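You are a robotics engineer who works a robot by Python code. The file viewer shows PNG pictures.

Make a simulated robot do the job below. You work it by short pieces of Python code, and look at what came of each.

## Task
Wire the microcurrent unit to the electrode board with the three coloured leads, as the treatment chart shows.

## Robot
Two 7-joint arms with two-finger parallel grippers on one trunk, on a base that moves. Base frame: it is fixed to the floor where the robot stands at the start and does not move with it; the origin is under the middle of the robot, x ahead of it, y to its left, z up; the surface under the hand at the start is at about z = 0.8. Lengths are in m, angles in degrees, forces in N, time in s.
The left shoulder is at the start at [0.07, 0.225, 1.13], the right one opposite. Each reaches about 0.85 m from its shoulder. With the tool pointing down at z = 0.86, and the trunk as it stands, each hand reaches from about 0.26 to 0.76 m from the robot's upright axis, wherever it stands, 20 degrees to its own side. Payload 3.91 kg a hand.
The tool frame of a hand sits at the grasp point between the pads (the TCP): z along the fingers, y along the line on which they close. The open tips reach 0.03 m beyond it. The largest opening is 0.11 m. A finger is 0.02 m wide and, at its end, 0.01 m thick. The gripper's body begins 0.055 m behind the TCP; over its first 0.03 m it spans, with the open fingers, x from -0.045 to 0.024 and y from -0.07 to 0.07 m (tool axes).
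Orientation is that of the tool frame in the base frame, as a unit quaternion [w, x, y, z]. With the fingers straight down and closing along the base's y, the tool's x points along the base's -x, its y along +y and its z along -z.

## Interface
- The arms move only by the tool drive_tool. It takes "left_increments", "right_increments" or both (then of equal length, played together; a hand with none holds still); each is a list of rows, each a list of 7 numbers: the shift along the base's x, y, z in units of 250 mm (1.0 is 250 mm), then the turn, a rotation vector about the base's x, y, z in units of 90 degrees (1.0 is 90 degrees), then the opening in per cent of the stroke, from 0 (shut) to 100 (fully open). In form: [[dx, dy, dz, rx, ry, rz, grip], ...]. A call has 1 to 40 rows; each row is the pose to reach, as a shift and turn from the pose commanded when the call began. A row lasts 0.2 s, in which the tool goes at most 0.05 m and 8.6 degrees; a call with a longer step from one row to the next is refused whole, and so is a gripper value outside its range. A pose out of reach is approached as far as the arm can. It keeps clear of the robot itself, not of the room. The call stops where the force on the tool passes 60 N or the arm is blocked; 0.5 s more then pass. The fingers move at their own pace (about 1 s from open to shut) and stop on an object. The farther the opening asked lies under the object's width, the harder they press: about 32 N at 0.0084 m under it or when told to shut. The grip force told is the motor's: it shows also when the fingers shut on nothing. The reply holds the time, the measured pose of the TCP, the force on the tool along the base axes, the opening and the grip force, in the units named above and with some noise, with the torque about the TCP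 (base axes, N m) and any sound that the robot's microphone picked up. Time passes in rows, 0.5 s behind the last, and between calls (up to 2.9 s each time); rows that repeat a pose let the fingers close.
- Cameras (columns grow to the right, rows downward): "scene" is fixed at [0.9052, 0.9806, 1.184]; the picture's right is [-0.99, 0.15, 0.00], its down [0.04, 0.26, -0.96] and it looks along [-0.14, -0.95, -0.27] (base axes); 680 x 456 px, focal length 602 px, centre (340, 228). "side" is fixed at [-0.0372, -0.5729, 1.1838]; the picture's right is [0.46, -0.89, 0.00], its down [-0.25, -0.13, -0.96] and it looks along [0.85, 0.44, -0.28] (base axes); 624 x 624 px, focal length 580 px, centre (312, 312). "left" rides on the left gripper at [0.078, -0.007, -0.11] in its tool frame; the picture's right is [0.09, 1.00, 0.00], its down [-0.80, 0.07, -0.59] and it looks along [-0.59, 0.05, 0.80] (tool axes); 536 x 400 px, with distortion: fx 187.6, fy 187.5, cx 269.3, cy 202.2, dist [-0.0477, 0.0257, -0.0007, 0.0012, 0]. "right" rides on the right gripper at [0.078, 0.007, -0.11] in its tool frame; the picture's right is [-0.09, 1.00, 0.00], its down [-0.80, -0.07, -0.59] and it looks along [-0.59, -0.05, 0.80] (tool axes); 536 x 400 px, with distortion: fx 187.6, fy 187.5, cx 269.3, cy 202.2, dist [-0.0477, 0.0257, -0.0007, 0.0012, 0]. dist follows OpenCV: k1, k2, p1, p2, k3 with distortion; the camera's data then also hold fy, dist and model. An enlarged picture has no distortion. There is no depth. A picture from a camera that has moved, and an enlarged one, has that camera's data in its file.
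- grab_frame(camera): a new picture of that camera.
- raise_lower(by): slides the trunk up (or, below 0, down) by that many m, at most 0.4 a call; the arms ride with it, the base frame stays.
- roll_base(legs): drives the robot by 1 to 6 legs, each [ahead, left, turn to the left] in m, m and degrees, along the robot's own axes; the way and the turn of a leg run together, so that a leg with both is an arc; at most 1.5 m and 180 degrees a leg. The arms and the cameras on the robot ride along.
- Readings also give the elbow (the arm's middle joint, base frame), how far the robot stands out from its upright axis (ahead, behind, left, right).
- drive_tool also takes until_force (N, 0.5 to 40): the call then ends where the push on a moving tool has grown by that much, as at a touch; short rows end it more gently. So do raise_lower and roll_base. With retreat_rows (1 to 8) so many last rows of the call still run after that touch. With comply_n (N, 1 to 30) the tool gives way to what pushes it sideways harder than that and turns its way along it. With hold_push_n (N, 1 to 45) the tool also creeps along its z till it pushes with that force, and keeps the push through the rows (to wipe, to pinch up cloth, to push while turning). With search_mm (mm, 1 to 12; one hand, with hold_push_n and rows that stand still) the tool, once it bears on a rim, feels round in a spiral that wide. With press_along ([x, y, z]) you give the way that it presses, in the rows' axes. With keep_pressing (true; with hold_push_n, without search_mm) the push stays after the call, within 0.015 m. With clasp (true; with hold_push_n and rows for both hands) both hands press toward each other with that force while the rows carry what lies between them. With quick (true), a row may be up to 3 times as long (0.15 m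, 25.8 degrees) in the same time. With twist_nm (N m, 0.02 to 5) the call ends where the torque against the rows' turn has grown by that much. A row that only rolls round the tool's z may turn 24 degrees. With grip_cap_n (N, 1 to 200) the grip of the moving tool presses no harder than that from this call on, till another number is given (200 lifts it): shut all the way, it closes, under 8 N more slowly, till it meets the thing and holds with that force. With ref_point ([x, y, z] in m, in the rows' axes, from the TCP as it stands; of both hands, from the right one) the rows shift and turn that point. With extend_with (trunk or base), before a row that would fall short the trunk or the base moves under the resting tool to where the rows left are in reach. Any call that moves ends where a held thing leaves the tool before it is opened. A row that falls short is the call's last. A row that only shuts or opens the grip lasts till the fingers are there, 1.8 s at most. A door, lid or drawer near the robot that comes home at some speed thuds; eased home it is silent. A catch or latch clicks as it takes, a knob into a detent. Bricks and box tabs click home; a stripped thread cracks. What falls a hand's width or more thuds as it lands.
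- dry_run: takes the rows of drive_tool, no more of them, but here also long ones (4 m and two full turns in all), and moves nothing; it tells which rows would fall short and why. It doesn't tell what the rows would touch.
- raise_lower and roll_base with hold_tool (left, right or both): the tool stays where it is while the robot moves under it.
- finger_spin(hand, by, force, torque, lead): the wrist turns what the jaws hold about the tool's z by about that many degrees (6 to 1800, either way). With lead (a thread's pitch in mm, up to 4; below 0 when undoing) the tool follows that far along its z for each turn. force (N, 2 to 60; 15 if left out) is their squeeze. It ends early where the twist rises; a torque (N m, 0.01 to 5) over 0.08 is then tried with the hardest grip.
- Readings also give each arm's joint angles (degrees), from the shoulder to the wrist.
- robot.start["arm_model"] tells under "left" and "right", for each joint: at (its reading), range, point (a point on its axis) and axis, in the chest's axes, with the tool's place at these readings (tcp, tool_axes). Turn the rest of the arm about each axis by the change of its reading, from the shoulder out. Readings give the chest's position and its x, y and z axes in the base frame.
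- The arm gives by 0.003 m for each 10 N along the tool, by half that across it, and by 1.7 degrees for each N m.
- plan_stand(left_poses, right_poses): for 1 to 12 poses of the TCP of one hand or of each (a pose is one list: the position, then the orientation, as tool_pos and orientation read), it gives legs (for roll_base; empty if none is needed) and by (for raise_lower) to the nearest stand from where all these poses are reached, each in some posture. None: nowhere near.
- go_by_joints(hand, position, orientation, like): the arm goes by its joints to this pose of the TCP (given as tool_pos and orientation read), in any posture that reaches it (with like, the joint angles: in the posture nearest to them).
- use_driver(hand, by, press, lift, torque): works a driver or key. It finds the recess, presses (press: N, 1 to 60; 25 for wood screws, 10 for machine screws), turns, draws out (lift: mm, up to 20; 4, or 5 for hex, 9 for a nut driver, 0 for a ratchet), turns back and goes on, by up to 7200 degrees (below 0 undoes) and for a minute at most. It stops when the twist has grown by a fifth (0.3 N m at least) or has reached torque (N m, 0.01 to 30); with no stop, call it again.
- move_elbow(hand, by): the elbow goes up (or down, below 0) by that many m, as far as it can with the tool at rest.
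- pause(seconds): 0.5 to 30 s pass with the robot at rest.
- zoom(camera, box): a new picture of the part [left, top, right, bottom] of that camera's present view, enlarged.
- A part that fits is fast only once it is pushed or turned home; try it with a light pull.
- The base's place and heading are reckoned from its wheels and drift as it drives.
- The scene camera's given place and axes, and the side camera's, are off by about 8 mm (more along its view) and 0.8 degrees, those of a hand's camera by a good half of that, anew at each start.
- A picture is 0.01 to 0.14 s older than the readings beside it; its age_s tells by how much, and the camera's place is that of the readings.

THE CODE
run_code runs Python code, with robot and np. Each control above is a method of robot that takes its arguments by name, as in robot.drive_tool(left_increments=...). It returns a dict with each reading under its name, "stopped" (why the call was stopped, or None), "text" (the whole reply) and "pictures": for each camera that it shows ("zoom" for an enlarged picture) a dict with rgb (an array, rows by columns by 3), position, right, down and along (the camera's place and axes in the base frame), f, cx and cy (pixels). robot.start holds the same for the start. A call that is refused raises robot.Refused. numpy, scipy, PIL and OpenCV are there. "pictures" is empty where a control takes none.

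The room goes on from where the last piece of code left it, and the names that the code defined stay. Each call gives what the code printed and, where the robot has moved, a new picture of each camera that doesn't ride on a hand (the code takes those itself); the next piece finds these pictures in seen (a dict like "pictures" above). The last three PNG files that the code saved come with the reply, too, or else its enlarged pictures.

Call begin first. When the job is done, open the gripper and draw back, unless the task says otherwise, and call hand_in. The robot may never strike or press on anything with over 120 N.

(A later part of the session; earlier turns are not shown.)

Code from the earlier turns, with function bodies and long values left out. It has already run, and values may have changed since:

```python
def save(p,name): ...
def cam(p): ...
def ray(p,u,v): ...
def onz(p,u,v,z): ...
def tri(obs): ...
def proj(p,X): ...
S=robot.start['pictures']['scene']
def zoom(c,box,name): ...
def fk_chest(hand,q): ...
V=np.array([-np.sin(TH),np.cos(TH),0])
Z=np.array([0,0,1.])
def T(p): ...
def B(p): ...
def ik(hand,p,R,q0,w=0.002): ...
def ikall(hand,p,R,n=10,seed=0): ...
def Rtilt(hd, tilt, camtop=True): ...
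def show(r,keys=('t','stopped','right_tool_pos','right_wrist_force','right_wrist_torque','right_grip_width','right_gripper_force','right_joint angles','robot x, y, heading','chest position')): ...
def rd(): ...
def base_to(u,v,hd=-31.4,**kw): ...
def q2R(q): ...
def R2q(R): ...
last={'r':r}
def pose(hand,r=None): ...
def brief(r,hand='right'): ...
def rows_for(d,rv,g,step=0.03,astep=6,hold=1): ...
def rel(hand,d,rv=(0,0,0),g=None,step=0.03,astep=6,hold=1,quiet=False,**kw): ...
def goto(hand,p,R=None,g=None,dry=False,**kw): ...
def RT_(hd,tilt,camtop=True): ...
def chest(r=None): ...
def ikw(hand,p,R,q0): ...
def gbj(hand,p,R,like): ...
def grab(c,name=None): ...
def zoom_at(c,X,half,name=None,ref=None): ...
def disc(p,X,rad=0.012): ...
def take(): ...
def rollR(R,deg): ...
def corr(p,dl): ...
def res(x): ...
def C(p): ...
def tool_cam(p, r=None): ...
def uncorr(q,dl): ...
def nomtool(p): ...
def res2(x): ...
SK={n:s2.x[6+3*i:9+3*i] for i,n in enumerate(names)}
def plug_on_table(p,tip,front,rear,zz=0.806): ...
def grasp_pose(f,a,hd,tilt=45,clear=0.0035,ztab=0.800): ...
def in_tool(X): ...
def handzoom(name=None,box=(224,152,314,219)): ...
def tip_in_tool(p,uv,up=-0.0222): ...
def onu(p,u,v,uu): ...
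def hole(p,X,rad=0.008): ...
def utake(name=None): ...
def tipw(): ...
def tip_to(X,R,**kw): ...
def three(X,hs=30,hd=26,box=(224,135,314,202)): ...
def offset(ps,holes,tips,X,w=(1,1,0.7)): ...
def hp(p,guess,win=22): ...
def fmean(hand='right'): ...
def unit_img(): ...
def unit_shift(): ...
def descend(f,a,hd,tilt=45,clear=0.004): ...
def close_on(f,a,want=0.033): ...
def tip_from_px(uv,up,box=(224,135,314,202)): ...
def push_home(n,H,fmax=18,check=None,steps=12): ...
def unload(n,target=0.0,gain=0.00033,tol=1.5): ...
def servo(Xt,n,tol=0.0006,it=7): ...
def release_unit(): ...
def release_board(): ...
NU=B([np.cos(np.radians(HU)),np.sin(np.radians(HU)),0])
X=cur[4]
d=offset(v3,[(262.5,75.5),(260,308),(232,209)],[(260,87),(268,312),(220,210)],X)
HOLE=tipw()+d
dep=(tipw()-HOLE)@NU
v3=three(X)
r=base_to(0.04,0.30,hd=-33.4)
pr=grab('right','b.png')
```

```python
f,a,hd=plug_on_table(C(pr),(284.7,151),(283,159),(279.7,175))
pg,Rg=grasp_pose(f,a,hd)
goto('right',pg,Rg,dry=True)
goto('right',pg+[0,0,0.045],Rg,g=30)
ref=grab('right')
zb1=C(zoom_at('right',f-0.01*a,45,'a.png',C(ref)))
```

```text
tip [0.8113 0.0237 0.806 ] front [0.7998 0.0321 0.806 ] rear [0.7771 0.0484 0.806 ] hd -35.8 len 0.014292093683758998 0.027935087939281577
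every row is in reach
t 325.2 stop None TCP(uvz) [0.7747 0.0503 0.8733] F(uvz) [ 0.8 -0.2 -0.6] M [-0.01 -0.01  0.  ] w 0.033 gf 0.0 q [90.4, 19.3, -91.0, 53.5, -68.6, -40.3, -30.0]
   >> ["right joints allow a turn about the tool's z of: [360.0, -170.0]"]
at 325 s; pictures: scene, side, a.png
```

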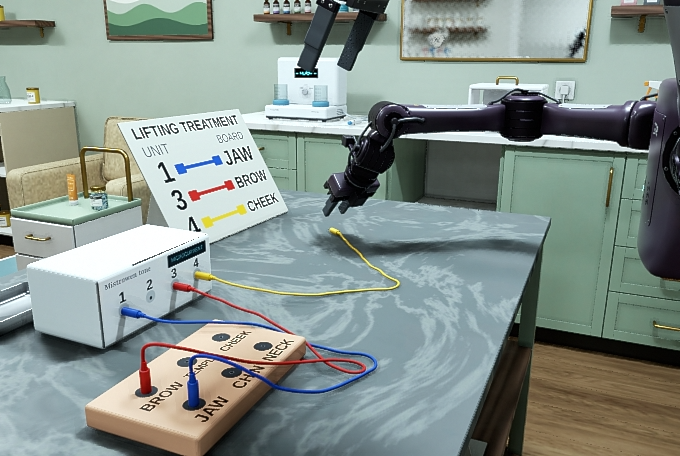

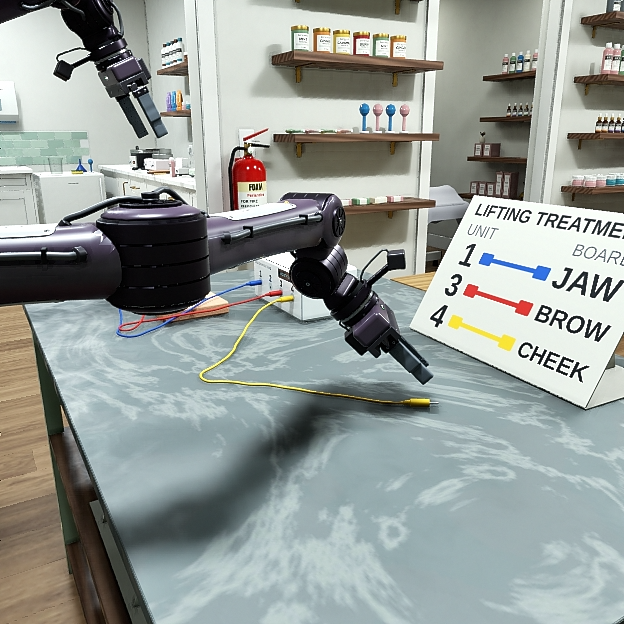

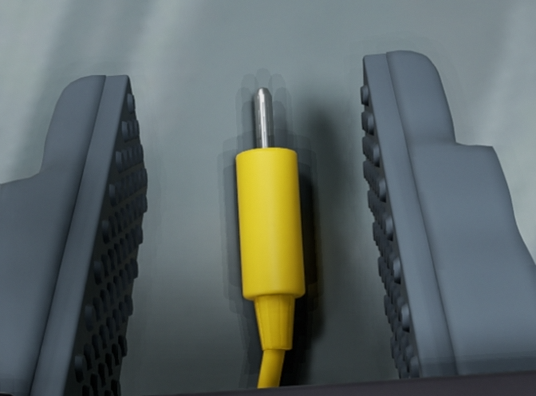

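```python
f,a,hd=plug_on_table(zb1,(261.5,87),(266,154),(274,294))
zb2=descend(f,a,hd)
```

```text
tip [0.8096 0.0244 0.806 ] front [0.7985 0.0324 0.806 ] rear [0.776 0.049 0.806] hd -36.3 len 0.013753093124154063 0.027882216982179953
aim [0.7725 0.0516 0.8283]
t 326.2 stop None TCP(uvz) [0.7719 0.0504 0.8341] F(uvz) [-0.1  0.1 -0.1] M [-0.01  0.01  0.  ] w 0.033 gf 0.1 q [87.0, 19.1, -92.6, 53.4, -64.9, -41.5, -29.6]
   >> ["right joints allow a turn about the tool's z of: [360.0, -170.0]"]
t 328.1 stop stopped in row 7 (right hand): the force on the tool changed by as much as was asked; the commanded pose now lies on the row's line, as far along as the tool got TCP(uvz) [0.7741 0.0533 0.8272] F(uvz) [-0.6  0.7  0.1] M [-0.01 -0.01 -0.01] w 0.033 gf 0.0 q [86.3, 18.4, -92.9, 52.3, -63.8, -41.4, -30.1]
   >> ["right joints allow a turn about the tool's z of: [360.0, -170.0]", "stopped in row 7 (right hand): the force on the tool changed by as much as was asked; the commanded pose now lies on the row's line, as far along as the tool got"]
at 328 s; pictures: scene, side, a.png
```

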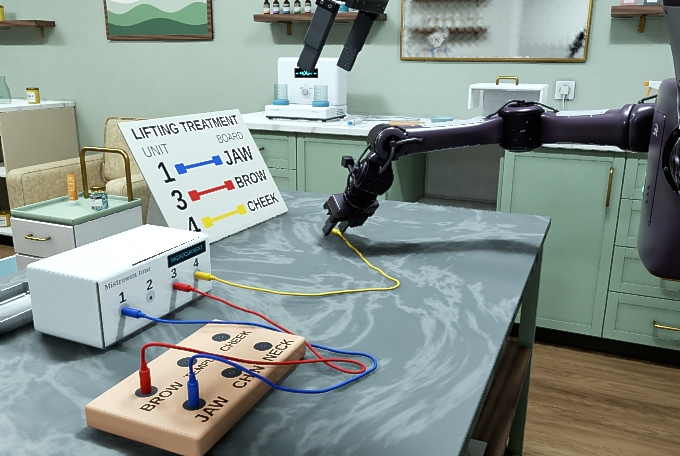

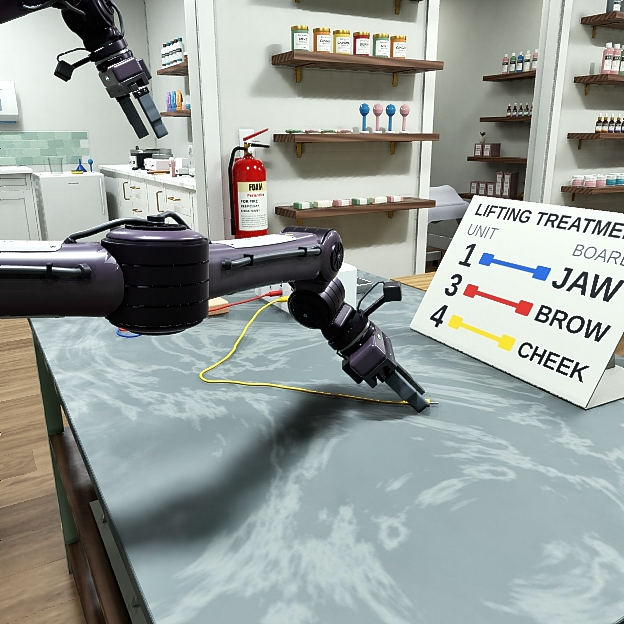

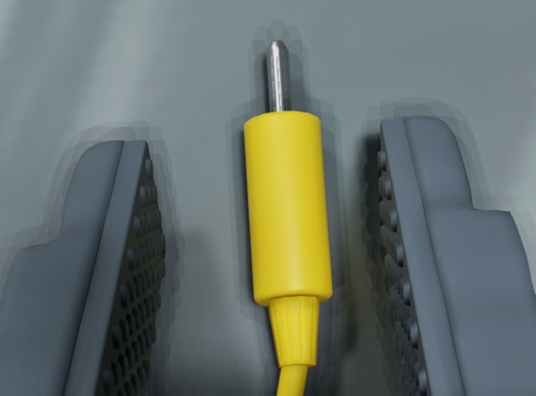

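```python
f,a,hd=plug_on_table(zb2,(276.5,40),(282,121),(293.5,297))
h2,up=close_on(f,a,want=0.0335);print(up)
goto('right',B([0.74,0.12,0.94]),RT_(-10,45),step=0.02)
goto('right',B([0.70,0.18,0.96]),RT_(20,45),step=0.02)
r=base_to(0.04,0.48,hd=-33.9);last['r']=r;brief(r)
P,_=pose('right')
goto('right',P+[0,0,0.01],rollR(RT_(40,45),90),astep=7)
goto('right',P+[0,0,0.01]+0.03*V,RT_(60,45,False),astep=7)
zs=robot.zoom(camera='scene',box=[100,150,500,418])['pictures']['zoom'];save(zs,'c.png')
```

```text
tip [0.8095 0.0246 0.806 ] front [0.7988 0.0325 0.806 ] rear [0.7764 0.0491 0.806 ] hd -36.5 len 0.013321564903062905 0.027888417156968447
front in tool [0.0079 0.0022 0.0378] along 0.03228701989738739 axis [0.7076 0.0063 0.7065]
t 328.7 stop None TCP(uvz) [0.7714 0.0535 0.8278] F(uvz) [-0.4  1.8  1.6] M [ 0.05 -0.03  0.03] w 0.0331 gf 0.4 q [86.3, 19.1, -92.8, 53.7, -64.2, -41.8, -29.4]
   >> ["right joints allow a turn about the tool's z of: [360.0, -170.0]"]
t 330.6 stop None TCP(uvz) [0.7714 0.0532 0.8279] F(uvz) [-0.2  0.3  0.3] M [0.02 0.04 0.02] w 0.0103 gf 32.0 q [86.3, 18.7, -92.6, 53.0, -64.7, -41.9, -29.2]
   >> ["right joints allow a turn about the tool's z of: [360.0, -170.0]"]
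t 332.0 stop None TCP(uvz) [0.772  0.0521 0.8791] F(uvz) [-0.2  0.3 -0.5] M [ 0.02 -0.03  0.01] w 0.0103 gf 32.4 q [90.4, 19.0, -89.7, 53.7, -70.8, -41.5, -28.5]
   >> ["right joints allow a turn about the tool's z of: [360.0, -170.0]"]
-0.02189999999999992
t 333.6 stop None TCP(uvz) [0.7397 0.1221 0.9395] F(uvz) [0.5 0.1 0. ] M [ 0.02 -0.03  0.01] w 0.0103 gf 32.5 q [95.1, 29.7, -86.4, 77.6, -68.2, -32.8, -42.3]
   >> ["right joints allow a turn about the tool's z of: [360.0, -160.0]"]
t 335.1 stop None TCP(uvz) [0.6991 0.1781 0.9615] F(uvz) [-0.4 -0.5  0.2] M [ 0.01 -0.    0.01] w 0.0103 gf 31.9 q [95.2, 38.0, -83.6, 90.3, -59.3, -17.9, -65.3]
   >> ["right joints allow a turn about the tool's z of: [260.0, -140.0]"]
base [0.0357 0.474  0.    ] -33.8 None
t 337.6 stop None TCP(uvz) [0.698  0.3503 0.9619] F(uvz) [ 0.2  0.4 -0.1] M [0.   0.   0.01] w 0.0103 gf 32.1 q [95.2, 38.0, -83.7, 90.3, -59.4, -18.0, -65.2]
t 340.2 stop None TCP(uvz) [0.6991 0.3492 0.9704] F(uvz) [-0.1 -0.1  0.1] M [ 0.02 -0.06 -0.02] w 0.0103 gf 31.8 q [83.4, 37.9, -64.4, 82.7, -65.2, -7.6, -4.0]
   >> ["right joints allow a turn about the tool's z of: [190.0, -200.0]"]
t 344.0 stop None TCP(uvz) [0.6976 0.3812 0.973 ] F(uvz) [ 0.5  0.5 -0.2] M [-0.02 -0.    0.02] w 0.0103 gf 31.8 q [83.2, 29.8, -59.6, 68.8, -72.2, 4.1, 63.9]
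   >> ["right joints allow a turn about the tool's z of: [110.0, -280.0]"]
at 344 s; pictures: scene, side, a.png, b.png, c.png
```

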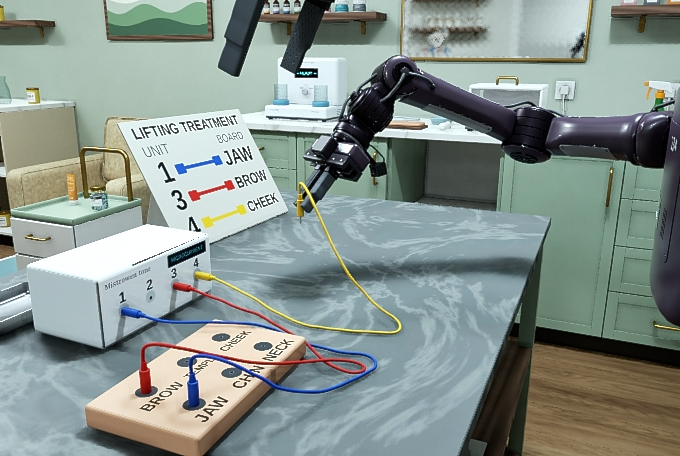

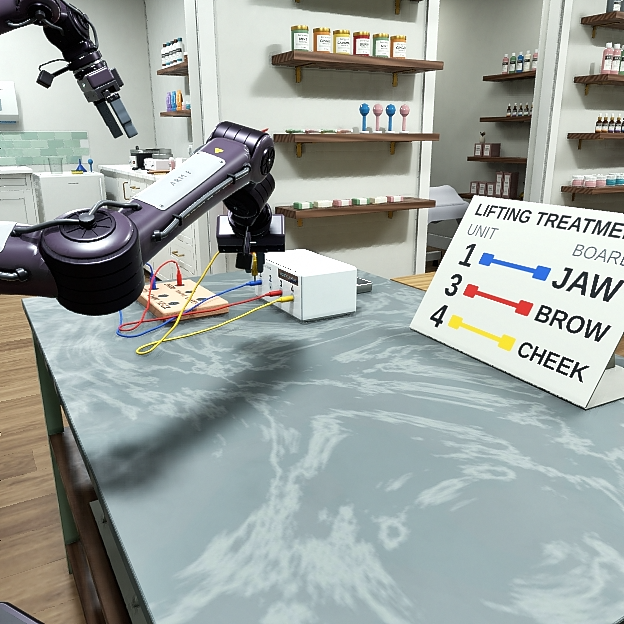

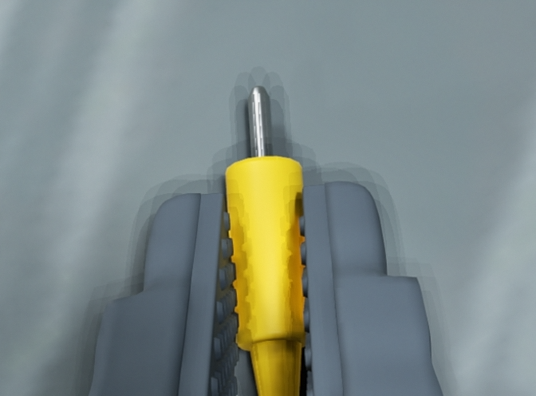

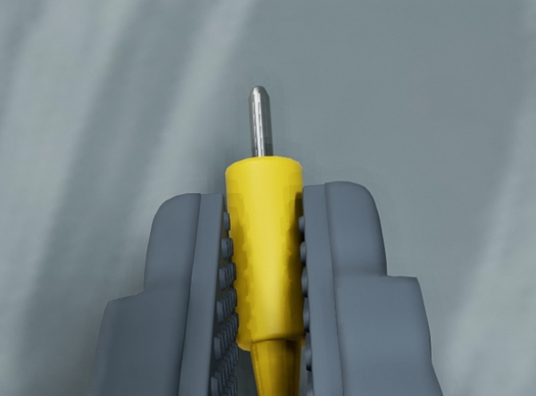

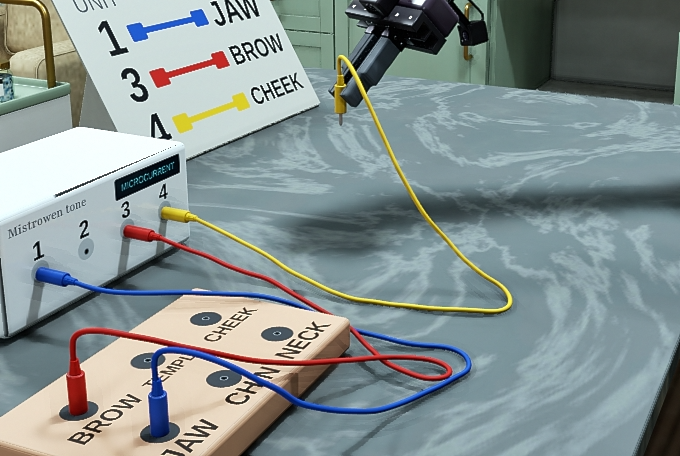

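```python
TIP=np.array([0.0180,-0.0005,0.0500])
r=base_to(0.04,0.71,hd=-33.8);last['r']=r;brief(r)
RB=RT_(60,45,False)
XC=SK['cheek']+B([0.002,-0.022,0])
tip_to(XC+[0,0,0.08],RB,step=0.015)
tip_to(XC+[0,0,0.035],RB,step=0.012)
pr=grab('right','a.png')
p=handzoom('b.png',(200,100,340,205))
zs=robot.zoom(camera='scene',box=[100,200,460,441])['pictures']['zoom'];save(zs,'c.png')
print(proj(p,XC))
```

```text
base [0.0447 0.708  0.    ] -34.4 None
t 346.8 stop None TCP(uvz) [0.7034 0.6126 0.9728] F(uvz) [-0.3 -0.5 -0.7] M [0.02 0.01 0.  ] w 0.0103 gf 31.3 q [83.1, 29.9, -59.6, 69.0, -72.2, 4.1, 64.0]
t 347.9 stop None TCP(uvz) [0.6978 0.6448 0.9573] F(uvz) [-0.   0.4 -1. ] M [ 0.01 -0.04  0.01] w 0.0103 gf 31.6 q [80.9, 27.6, -60.0, 71.3, -69.6, 1.2, 65.8]
   >> ["right joints allow a turn about the tool's z of: [110.0, -290.0]"]
t 349.2 stop None TCP(uvz) [0.698  0.6465 0.9121] F(uvz) [-0.1  1.  -0.8] M [-0.03 -0.02  0.  ] w 0.0103 gf 31.9 q [76.2, 28.1, -61.1, 71.7, -65.6, 0.0, 63.2]
   >> ["right joints allow a turn about the tool's z of: [120.0, -280.0]"]
[252.6223  62.6543]
at 349 s; pictures: scene, side, a.png, b.png, c.png
```

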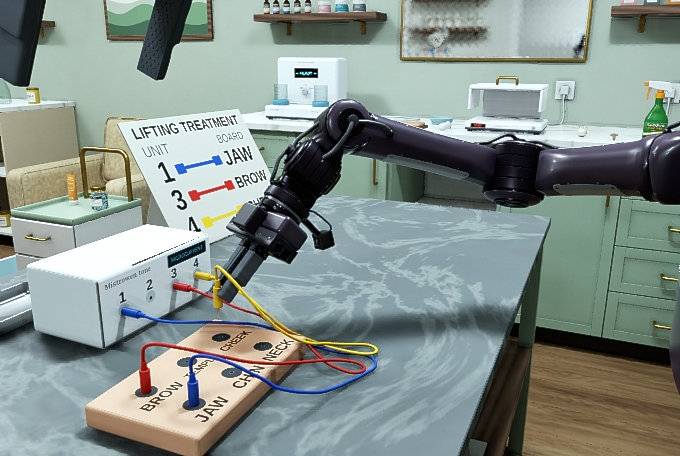

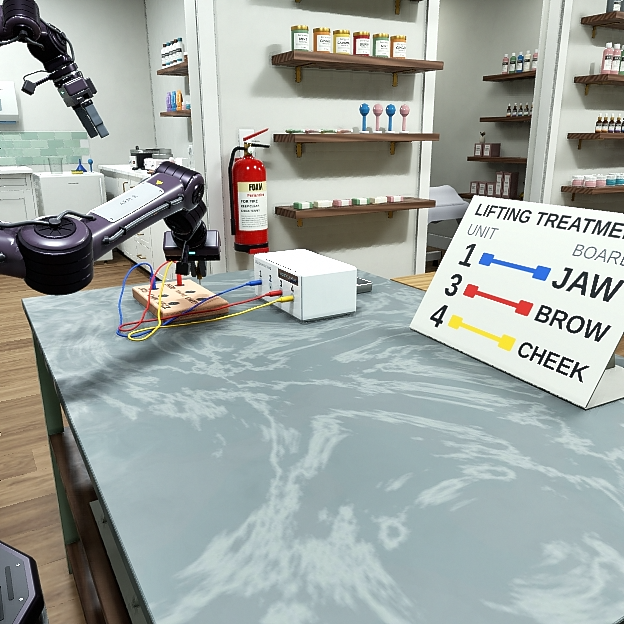

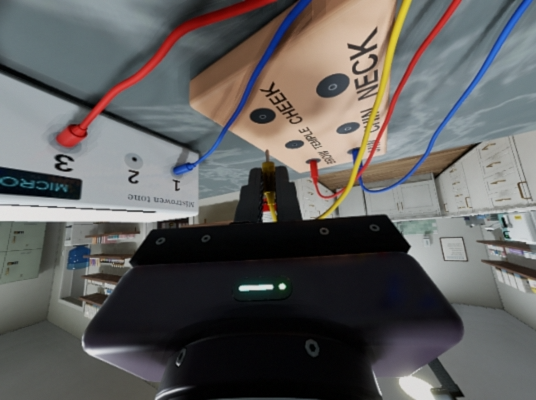

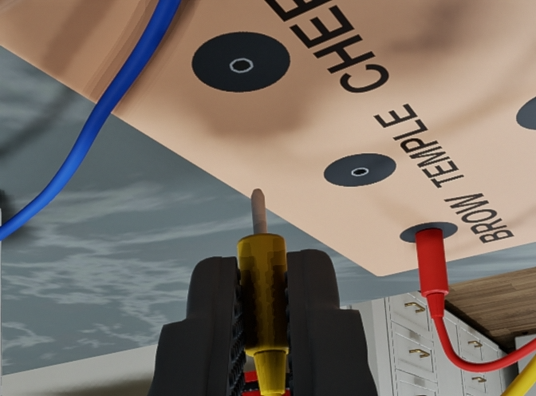

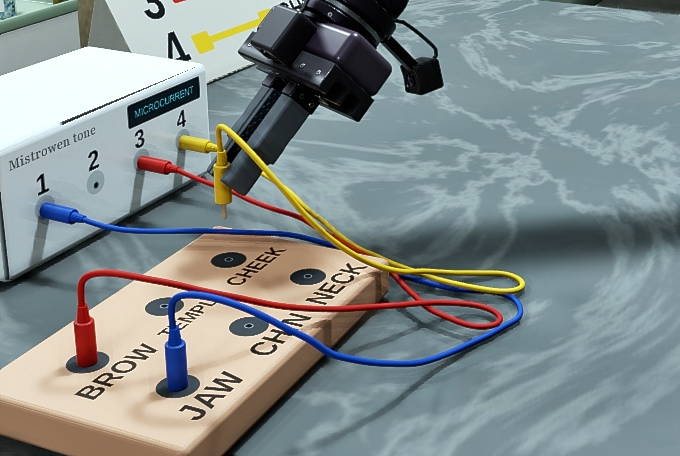

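```python
XC=onz(p,241,65.5,0.8295);print(T(XC))
tip_to(XC+[0,0,0.009],RB,step=0.008,hold=2)
v3=three(XC)
zs=zoom_at('scene',XC+[0,0,0.02],50,'b.png',S)
t=tipw()
P,R=pose('right');hdir=R[:,2]*[1,1,0];hdir/=np.linalg.norm(hdir)
for ang in (-3,0,3):
    ax=-Z*np.cos(np.radians(ang))+hdir*np.sin(np.radians(ang))
    print(ang,[round(float((lambda e:e[0]/e[1])(proj(p_,t)-proj(p_,t-0.045*ax))),3) for p_ in (zs,v3[2])])
```

```text
[0.7131 0.6634 0.8295]
t 350.7 stop None TCP(uvz) [0.7023 0.6446 0.8863] F(uvz) [-1.2  0.2 -0.3] M [ 0.   -0.04  0.  ] w 0.0103 gf 32.2 q [74.3, 27.7, -62.1, 69.8, -63.7, 0.1, 61.0]
   >> ["right joints allow a turn about the tool's z of: [130.0, -280.0]"]
tip [0.7136 0.6638 0.8381] axis [-0.0098 -0.0022 -0.9999]
hand hole [258.1  45.8] tip [261.1  97.4] pin base [266.6 177.4] rear [282.2 403.7]
scene hole [341.3 228.1] tip [332.2 164.5] pin base [325.3  62.1] rear [ 306.3 -219.2]
side hole [312.6 308.2] tip [311.7 262.6] pin base [308.6 191.6] rear [300.3  -2.2]
-3 [0.11, 0.044]
0 [0.057, 0.052]
3 [0.005, 0.061]
at 351 s; pictures: scene, side, a.png, c.png, b.png
```

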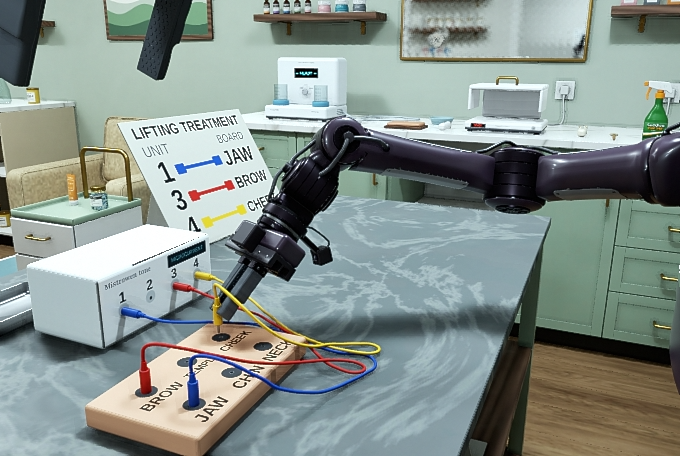

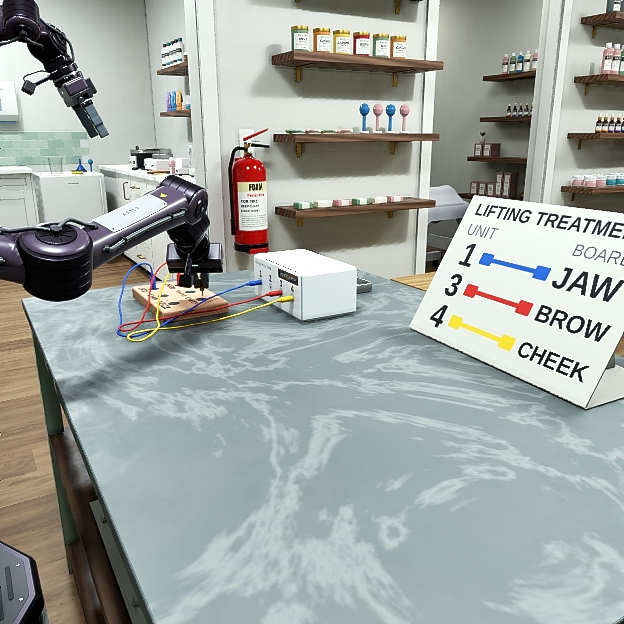

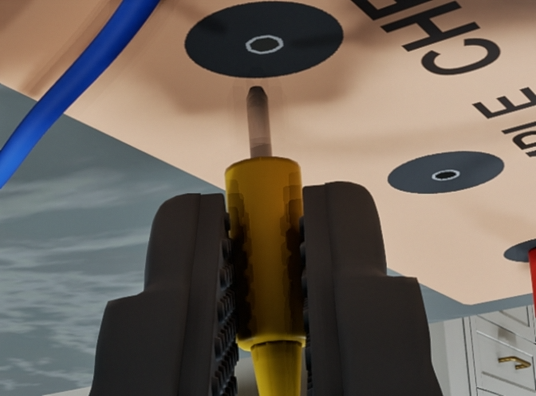

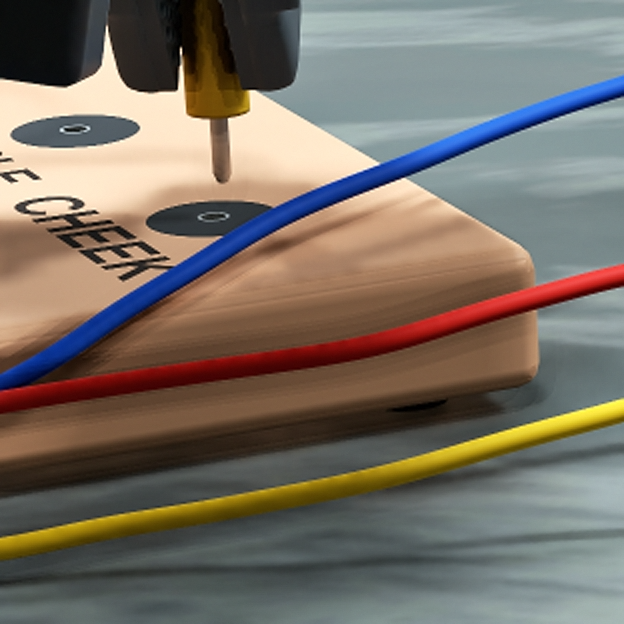

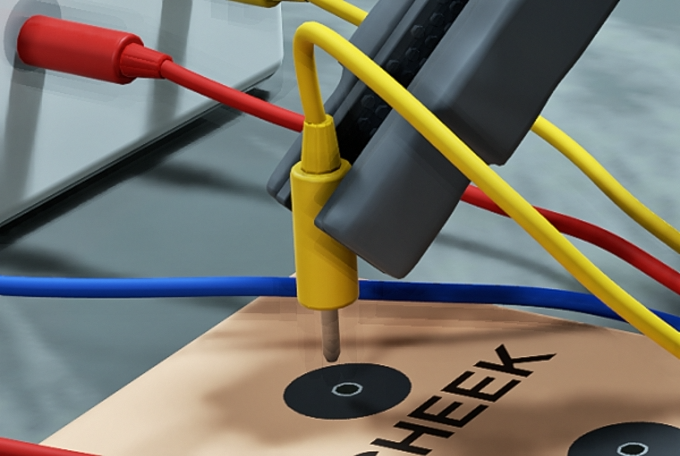

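```python
d=offset((v3[0],zs,v3[2]),[(264,44),(347,389),(213,216.5)],[(256,86),(332,362),(222,183)],XC)
rel('right',d+[0,0,0.002],step=0.002,hold=2)
v3=three(XC)
```

```text
hole - tip (uvz, mm) [-2.6343 -0.9363 -5.9355] res [-0.08  0.08  0.01  0.02 -0.12  0.09]
t 351.7 stop None TCP(uvz) [0.6978 0.6413 0.8824] F(uvz) [-0.1 -0.5  0.3] M [ 0.01 -0.   -0.01] w 0.0103 gf 32.3 q [73.6, 28.4, -61.9, 70.9, -63.4, -0.1, 61.1]
   >> ["right joints allow a turn about the tool's z of: [130.0, -280.0]"]
tip [0.7092 0.6604 0.8342] axis [-0.009  -0.0029 -1.    ]
hand hole [256.1  75.1] tip [268.3  88.8] pin base [274.  170.2] rear [290.4 400.3]
scene hole [341.3 228.1] tip [380.2 189.1] pin base [373.6  87.1] rear [ 355.3 -193. ]
side hole [312.6 308.2] tip [297.  290.7] pin base [293.8 219.6] rear [285.   25.4]
at 352 s; pictures: scene, side, a.png, b.png, c.png
```

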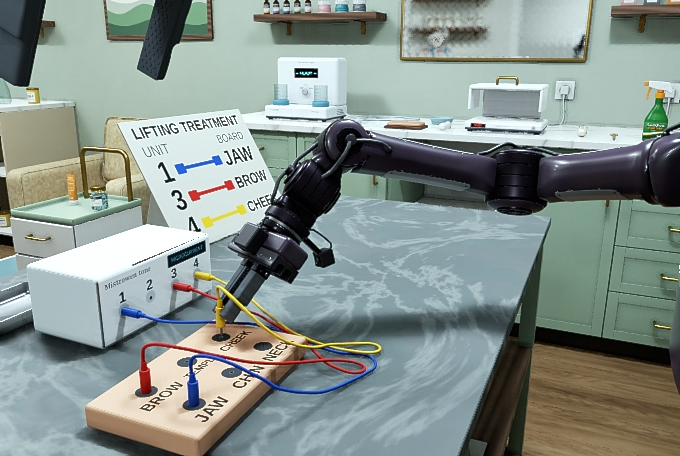

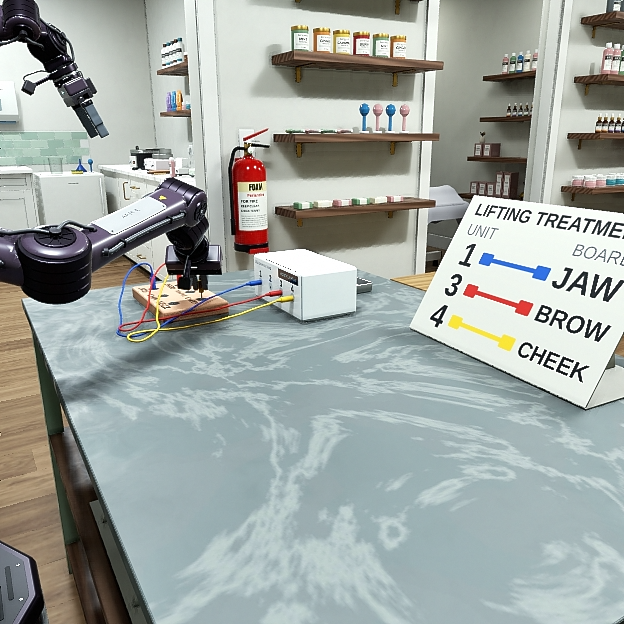

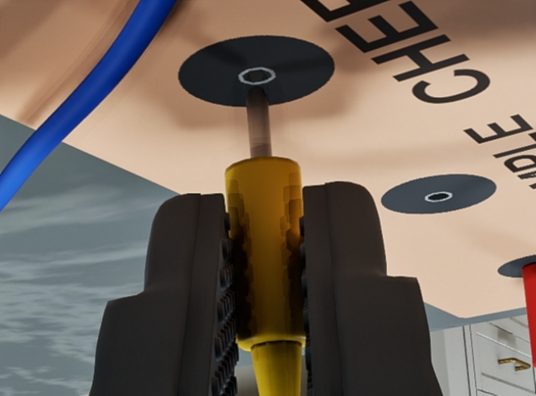

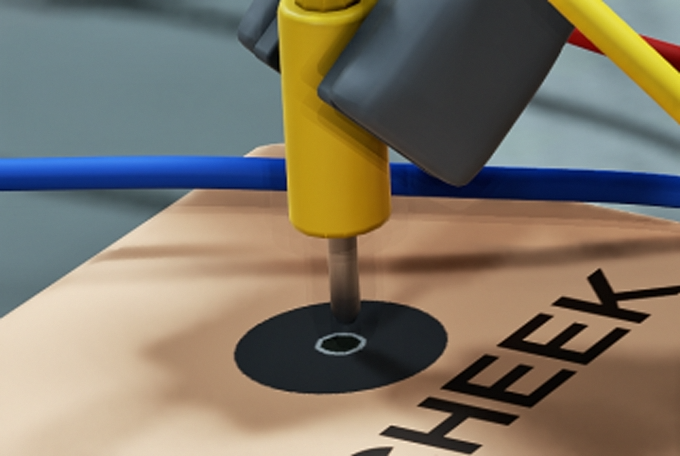

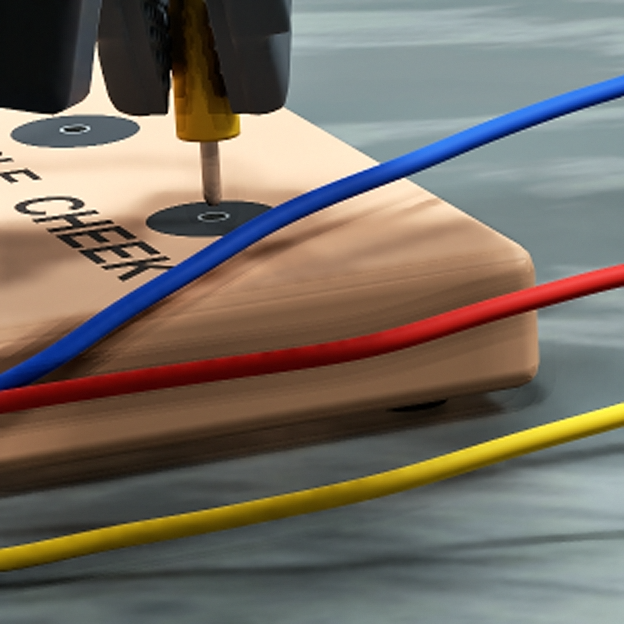

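```python
d=offset(v3,[(257,76),(340,344),(213,216.5)],[(256,86),(347,324),(212.5,206)],XC)
HOLE=tipw()+d
rel('right',np.r_[d[:2],0]*0.9,hold=0,quiet=True)
r=rel('right',[0,0,-0.0075],step=0.001,hold=0,until_force=4)
dep=-(tipw()-HOLE)[2];print(dep)
if dep>0.002: push_home(-Z,HOLE,fmax=15)
v3=three(XC)
```

```text
hole - tip (uvz, mm) [ 0.3994  1.1232 -2.2797] res [-0.02 -0.01  0.01  0.02 -0.02 -0.05]
t 354.2 stop None TCP(uvz) [0.7006 0.6428 0.8759] F(uvz) [-0.6 -2.   3.4] M [-0.03 -0.02 -0.01] w 0.0103 gf 31.7 q [72.9, 28.2, -62.2, 70.7, -62.6, -0.4, 60.6]
   >> ["right joints allow a turn about the tool's z of: [130.0, -280.0]"]
0.004193772937893803
   depth 4.2 F [ 0.2 -2.2  3.7] 
   depth 7.1 F [-1.7 -3.2  2.9] 
   depth 7.0 F [-1.6 -1.8  4.3] 
   depth 9.1 F [-3.2 -0.7  7.5] 
   depth 9.0 F [-2.3 -1.9 10.7] 
t 363.4 stop None TCP(uvz) [0.6994 0.6423 0.8665] F(uvz) [-1.3 -1.9  8.8] M [ 0.1  -0.02  0.06] w 0.0103 gf 31.8 q [71.6, 28.4, -62.3, 70.7, -61.2, -0.4, 59.5]
   >> ["right joints allow a turn about the tool's z of: [130.0, -280.0]", 'heard: snap']
   depth 13.3 F [-0.4 -1.9  8.9] 
   depth 14.6 F [-2.5 -1.7 10.9] 
   depth 14.6 F [-1.4 -0.8 13.2] 
   depth 14.6 F [-1.4 -0.5 16.1] 
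tip [0.7117 0.6625 0.8172] axis [ 0.0066  0.0119 -0.9999]
hand hole [255.5 167.8] tip [254.6  91.1] pin base [260.1 171.3] rear [275.5 398. ]
scene hole [341.3 228.1] tip [359.9 319. ] pin base [355.6 217.7] rear [343.7 -60.5]
side hole [312.6 308.2] tip [310.5 374.2] pin base [306.7 304.2] rear [296.3 112.9]
at 369 s; pictures: scene, side, a.png, b.png, c.png
```

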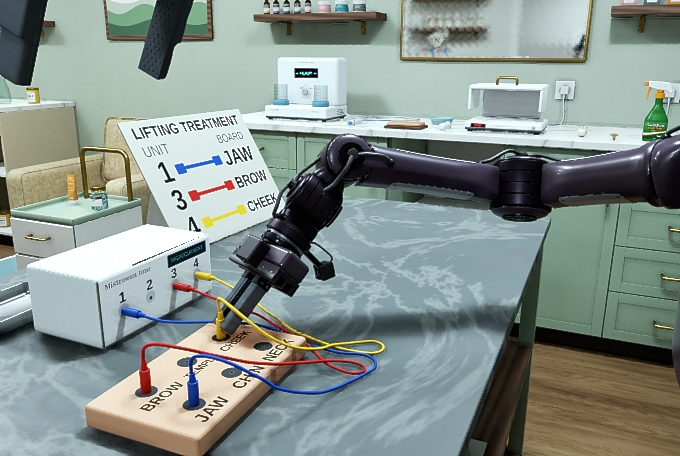

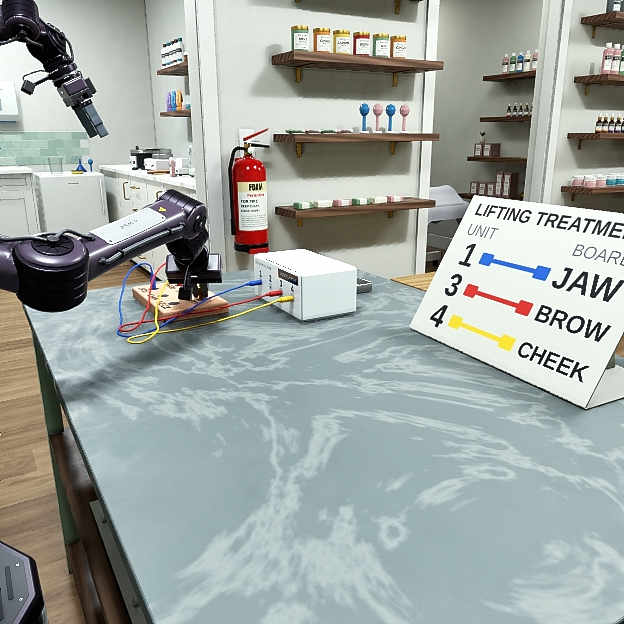

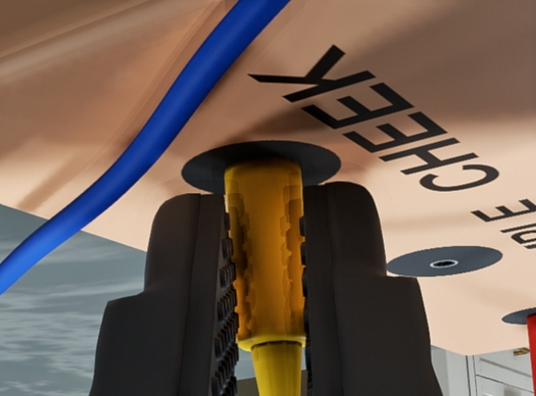

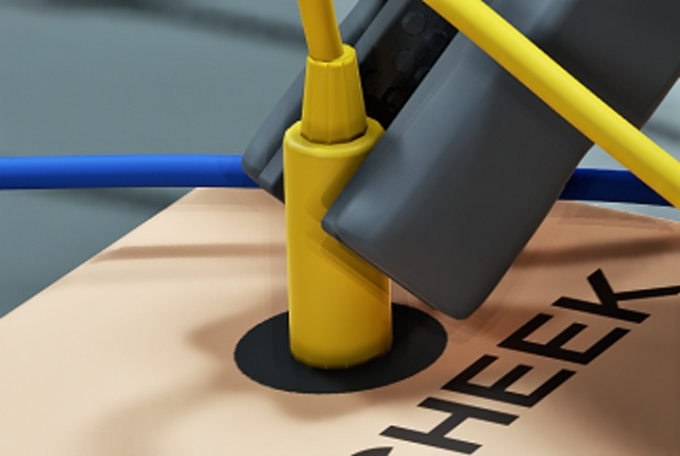

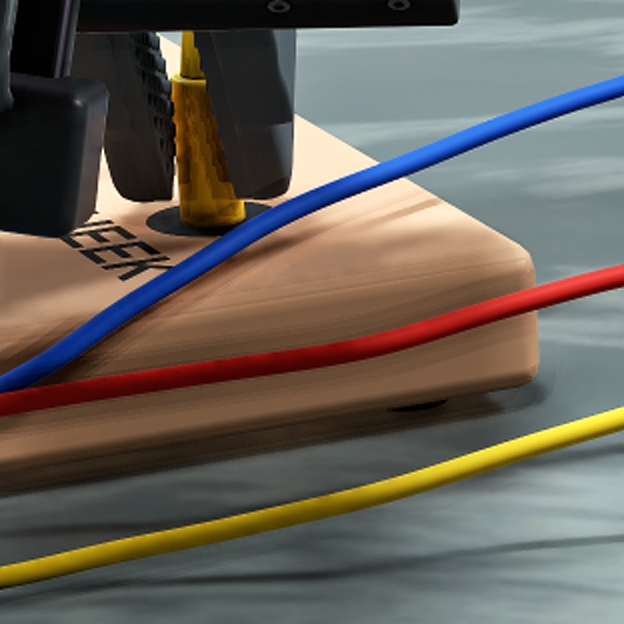

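```python
release_board()
zs=robot.zoom(camera='scene',box=[80,220,400,435])['pictures']['zoom'];save(zs,'a.png')
pr=grab('right','b.png')
```

```text
F [-0.7 -1.  16.1] tip [0.7117 0.6625 0.8172]
   F [1.3 0.1 6.6] tip [0.7117 0.6625 0.8172]
   F [3.9 1.1 1.8] tip [0.7118 0.6626 0.8173]
t 374.9 stop None TCP(uvz) [0.6997 0.6429 0.8653] F(uvz) [-0.1 -0.9 -0.1] M [-0.02  0.01 -0.01] w 0.0272 gf 0.1 q [71.4, 28.6, -62.0, 71.1, -61.4, -0.6, 59.8]
   >> ["right joints allow a turn about the tool's z of: [130.0, -280.0]"]
t 378.3 stop None TCP(uvz) [0.6605 0.5763 0.9344] F(uvz) [ 0.4  0.7 -0.6] M [-0.02 -0.01 -0.02] w 0.0272 gf 0.1 q [74.0, 40.2, -55.6, 82.9, -71.2, 3.5, 64.6]
   >> ["right joints allow a turn about the tool's z of: [110.0, -270.0]"]
at 378 s; pictures: scene, side, a.png, b.png
```

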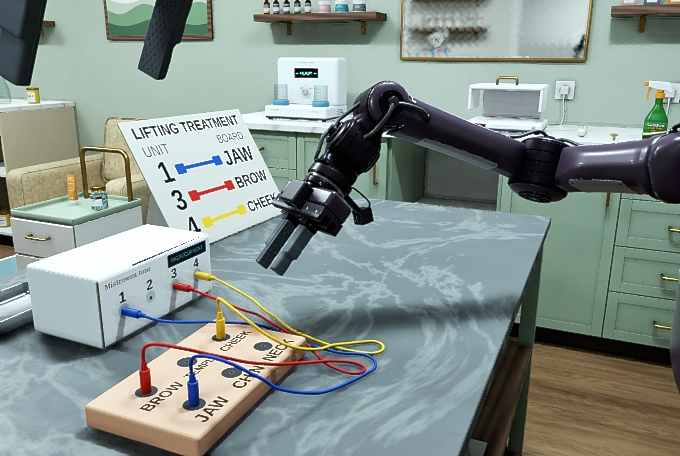

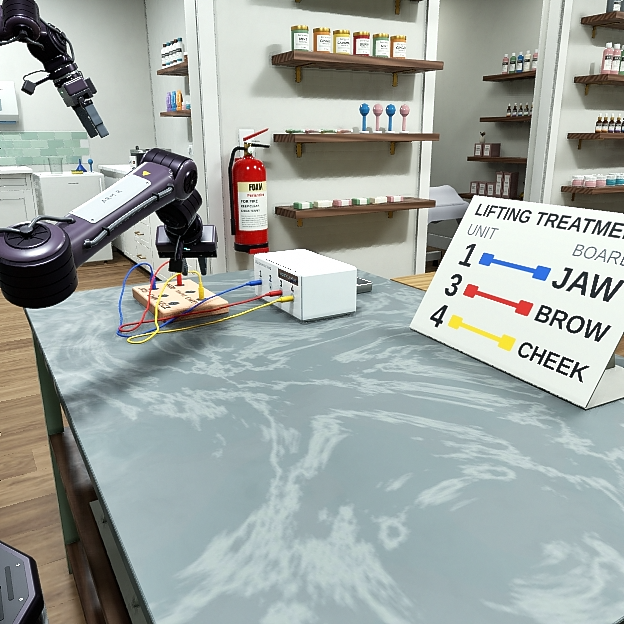

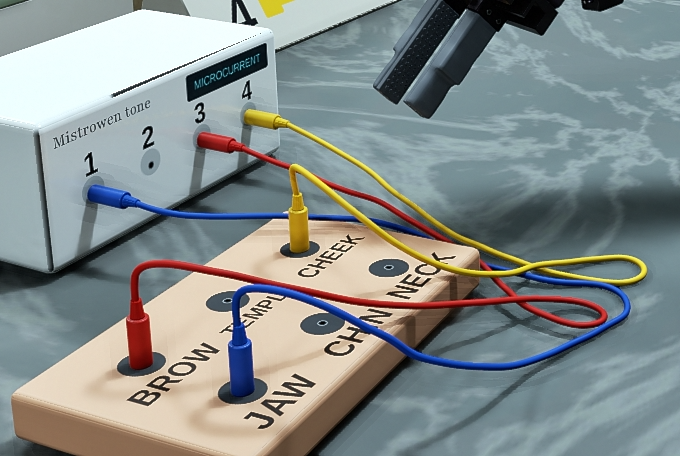

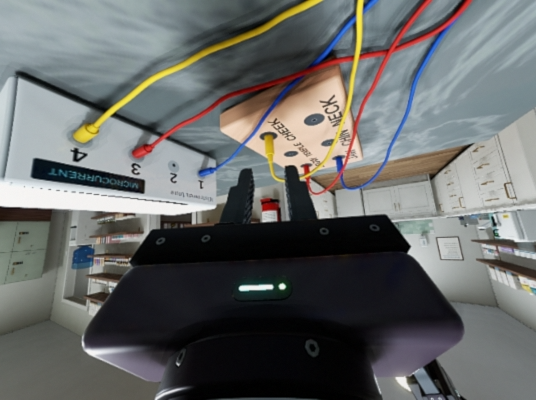

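```python
goto('right',B([0.56,0.45,1.06]),RT_(45,45,False),g=100)
r=robot.pause(seconds=5);last['r']=r;brief(r);print(unit_shift())
a1=robot.zoom(camera='scene',box=[108,255,228,335])['pictures']['zoom'];save(a1,'a.png')
a2=robot.zoom(camera='scene',box=[110,300,290,421])['pictures']['zoom'];save(a2,'b.png')
a3=robot.zoom(camera='side',box=[400,185,624,409])['pictures']['zoom'];save(a3,'c.png')
```

```text
t 380.5 stop None TCP(uvz) [0.5608 0.4514 1.0581] F(uvz) [ 0.  -0.6 -1.3] M [-0.01  0.02  0.01] w 0.1101 gf 0.1 q [90.1, 69.2, -57.1, 107.2, -75.9, 15.3, 87.7]
   >> ["right joints allow a turn about the tool's z of: [80.0, -260.0]"]
t 385.5 stop None TCP(uvz) [0.5609 0.4513 1.0581] F(uvz) [1.  0.8 0.2] M [-0.01  0.   -0.01] w 0.1101 gf 0.0 q [90.1, 69.2, -57.1, 107.2, -75.9, 15.3, 87.7]
(-0.03, 0.02)
at 386 s; pictures: scene, side, a.png, b.png, c.png
```

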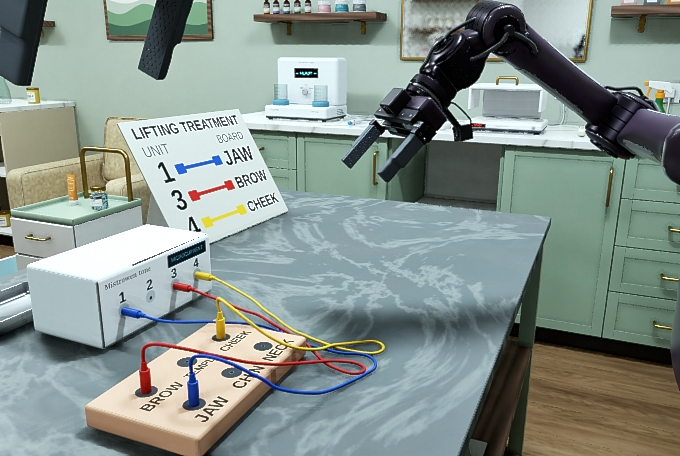

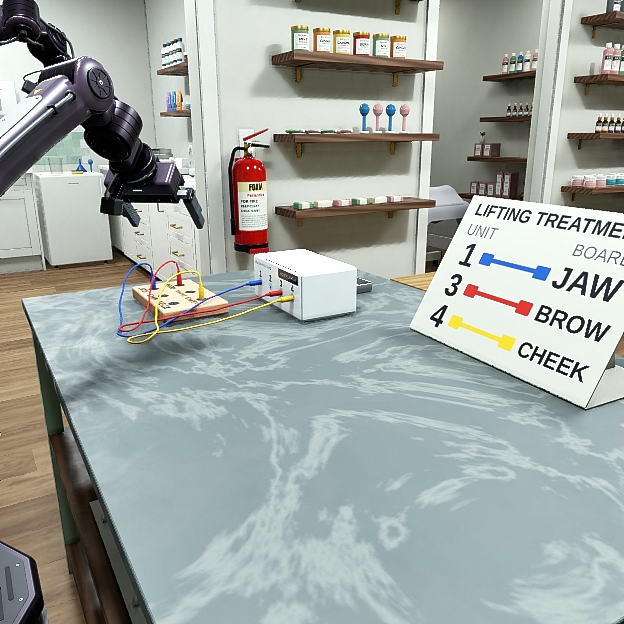

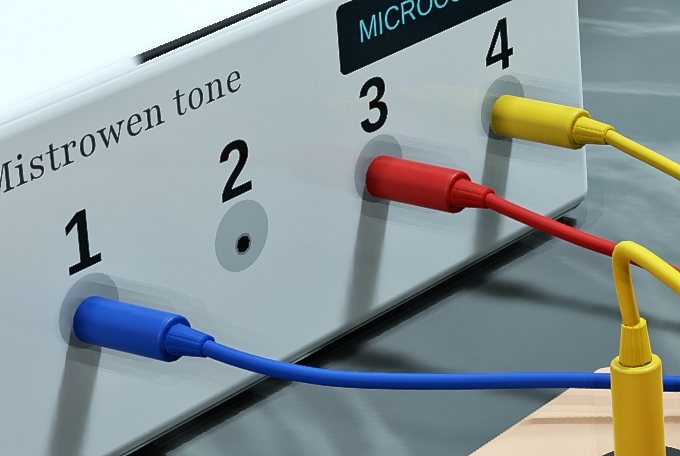

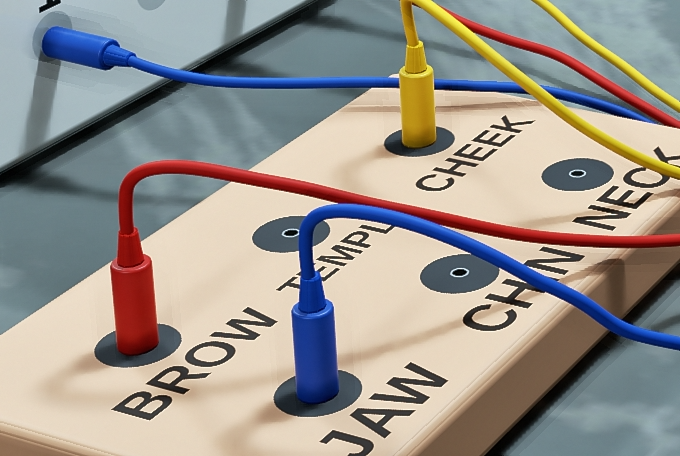

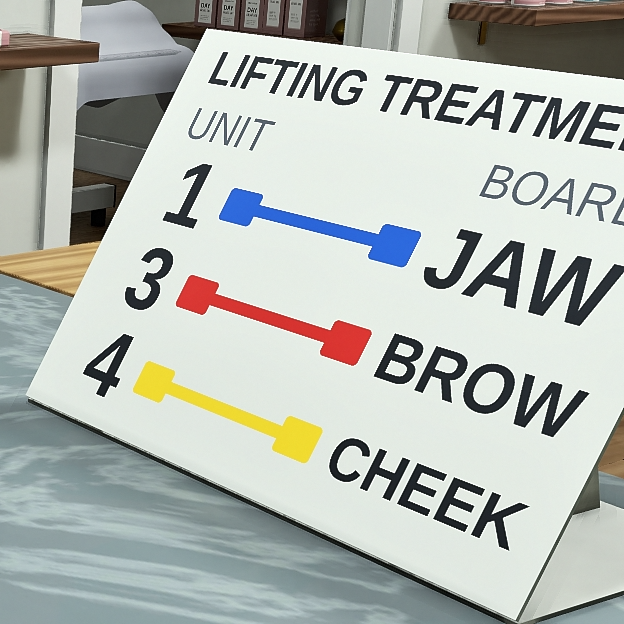

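Request:
hand_in()

```text
Handed in.
```

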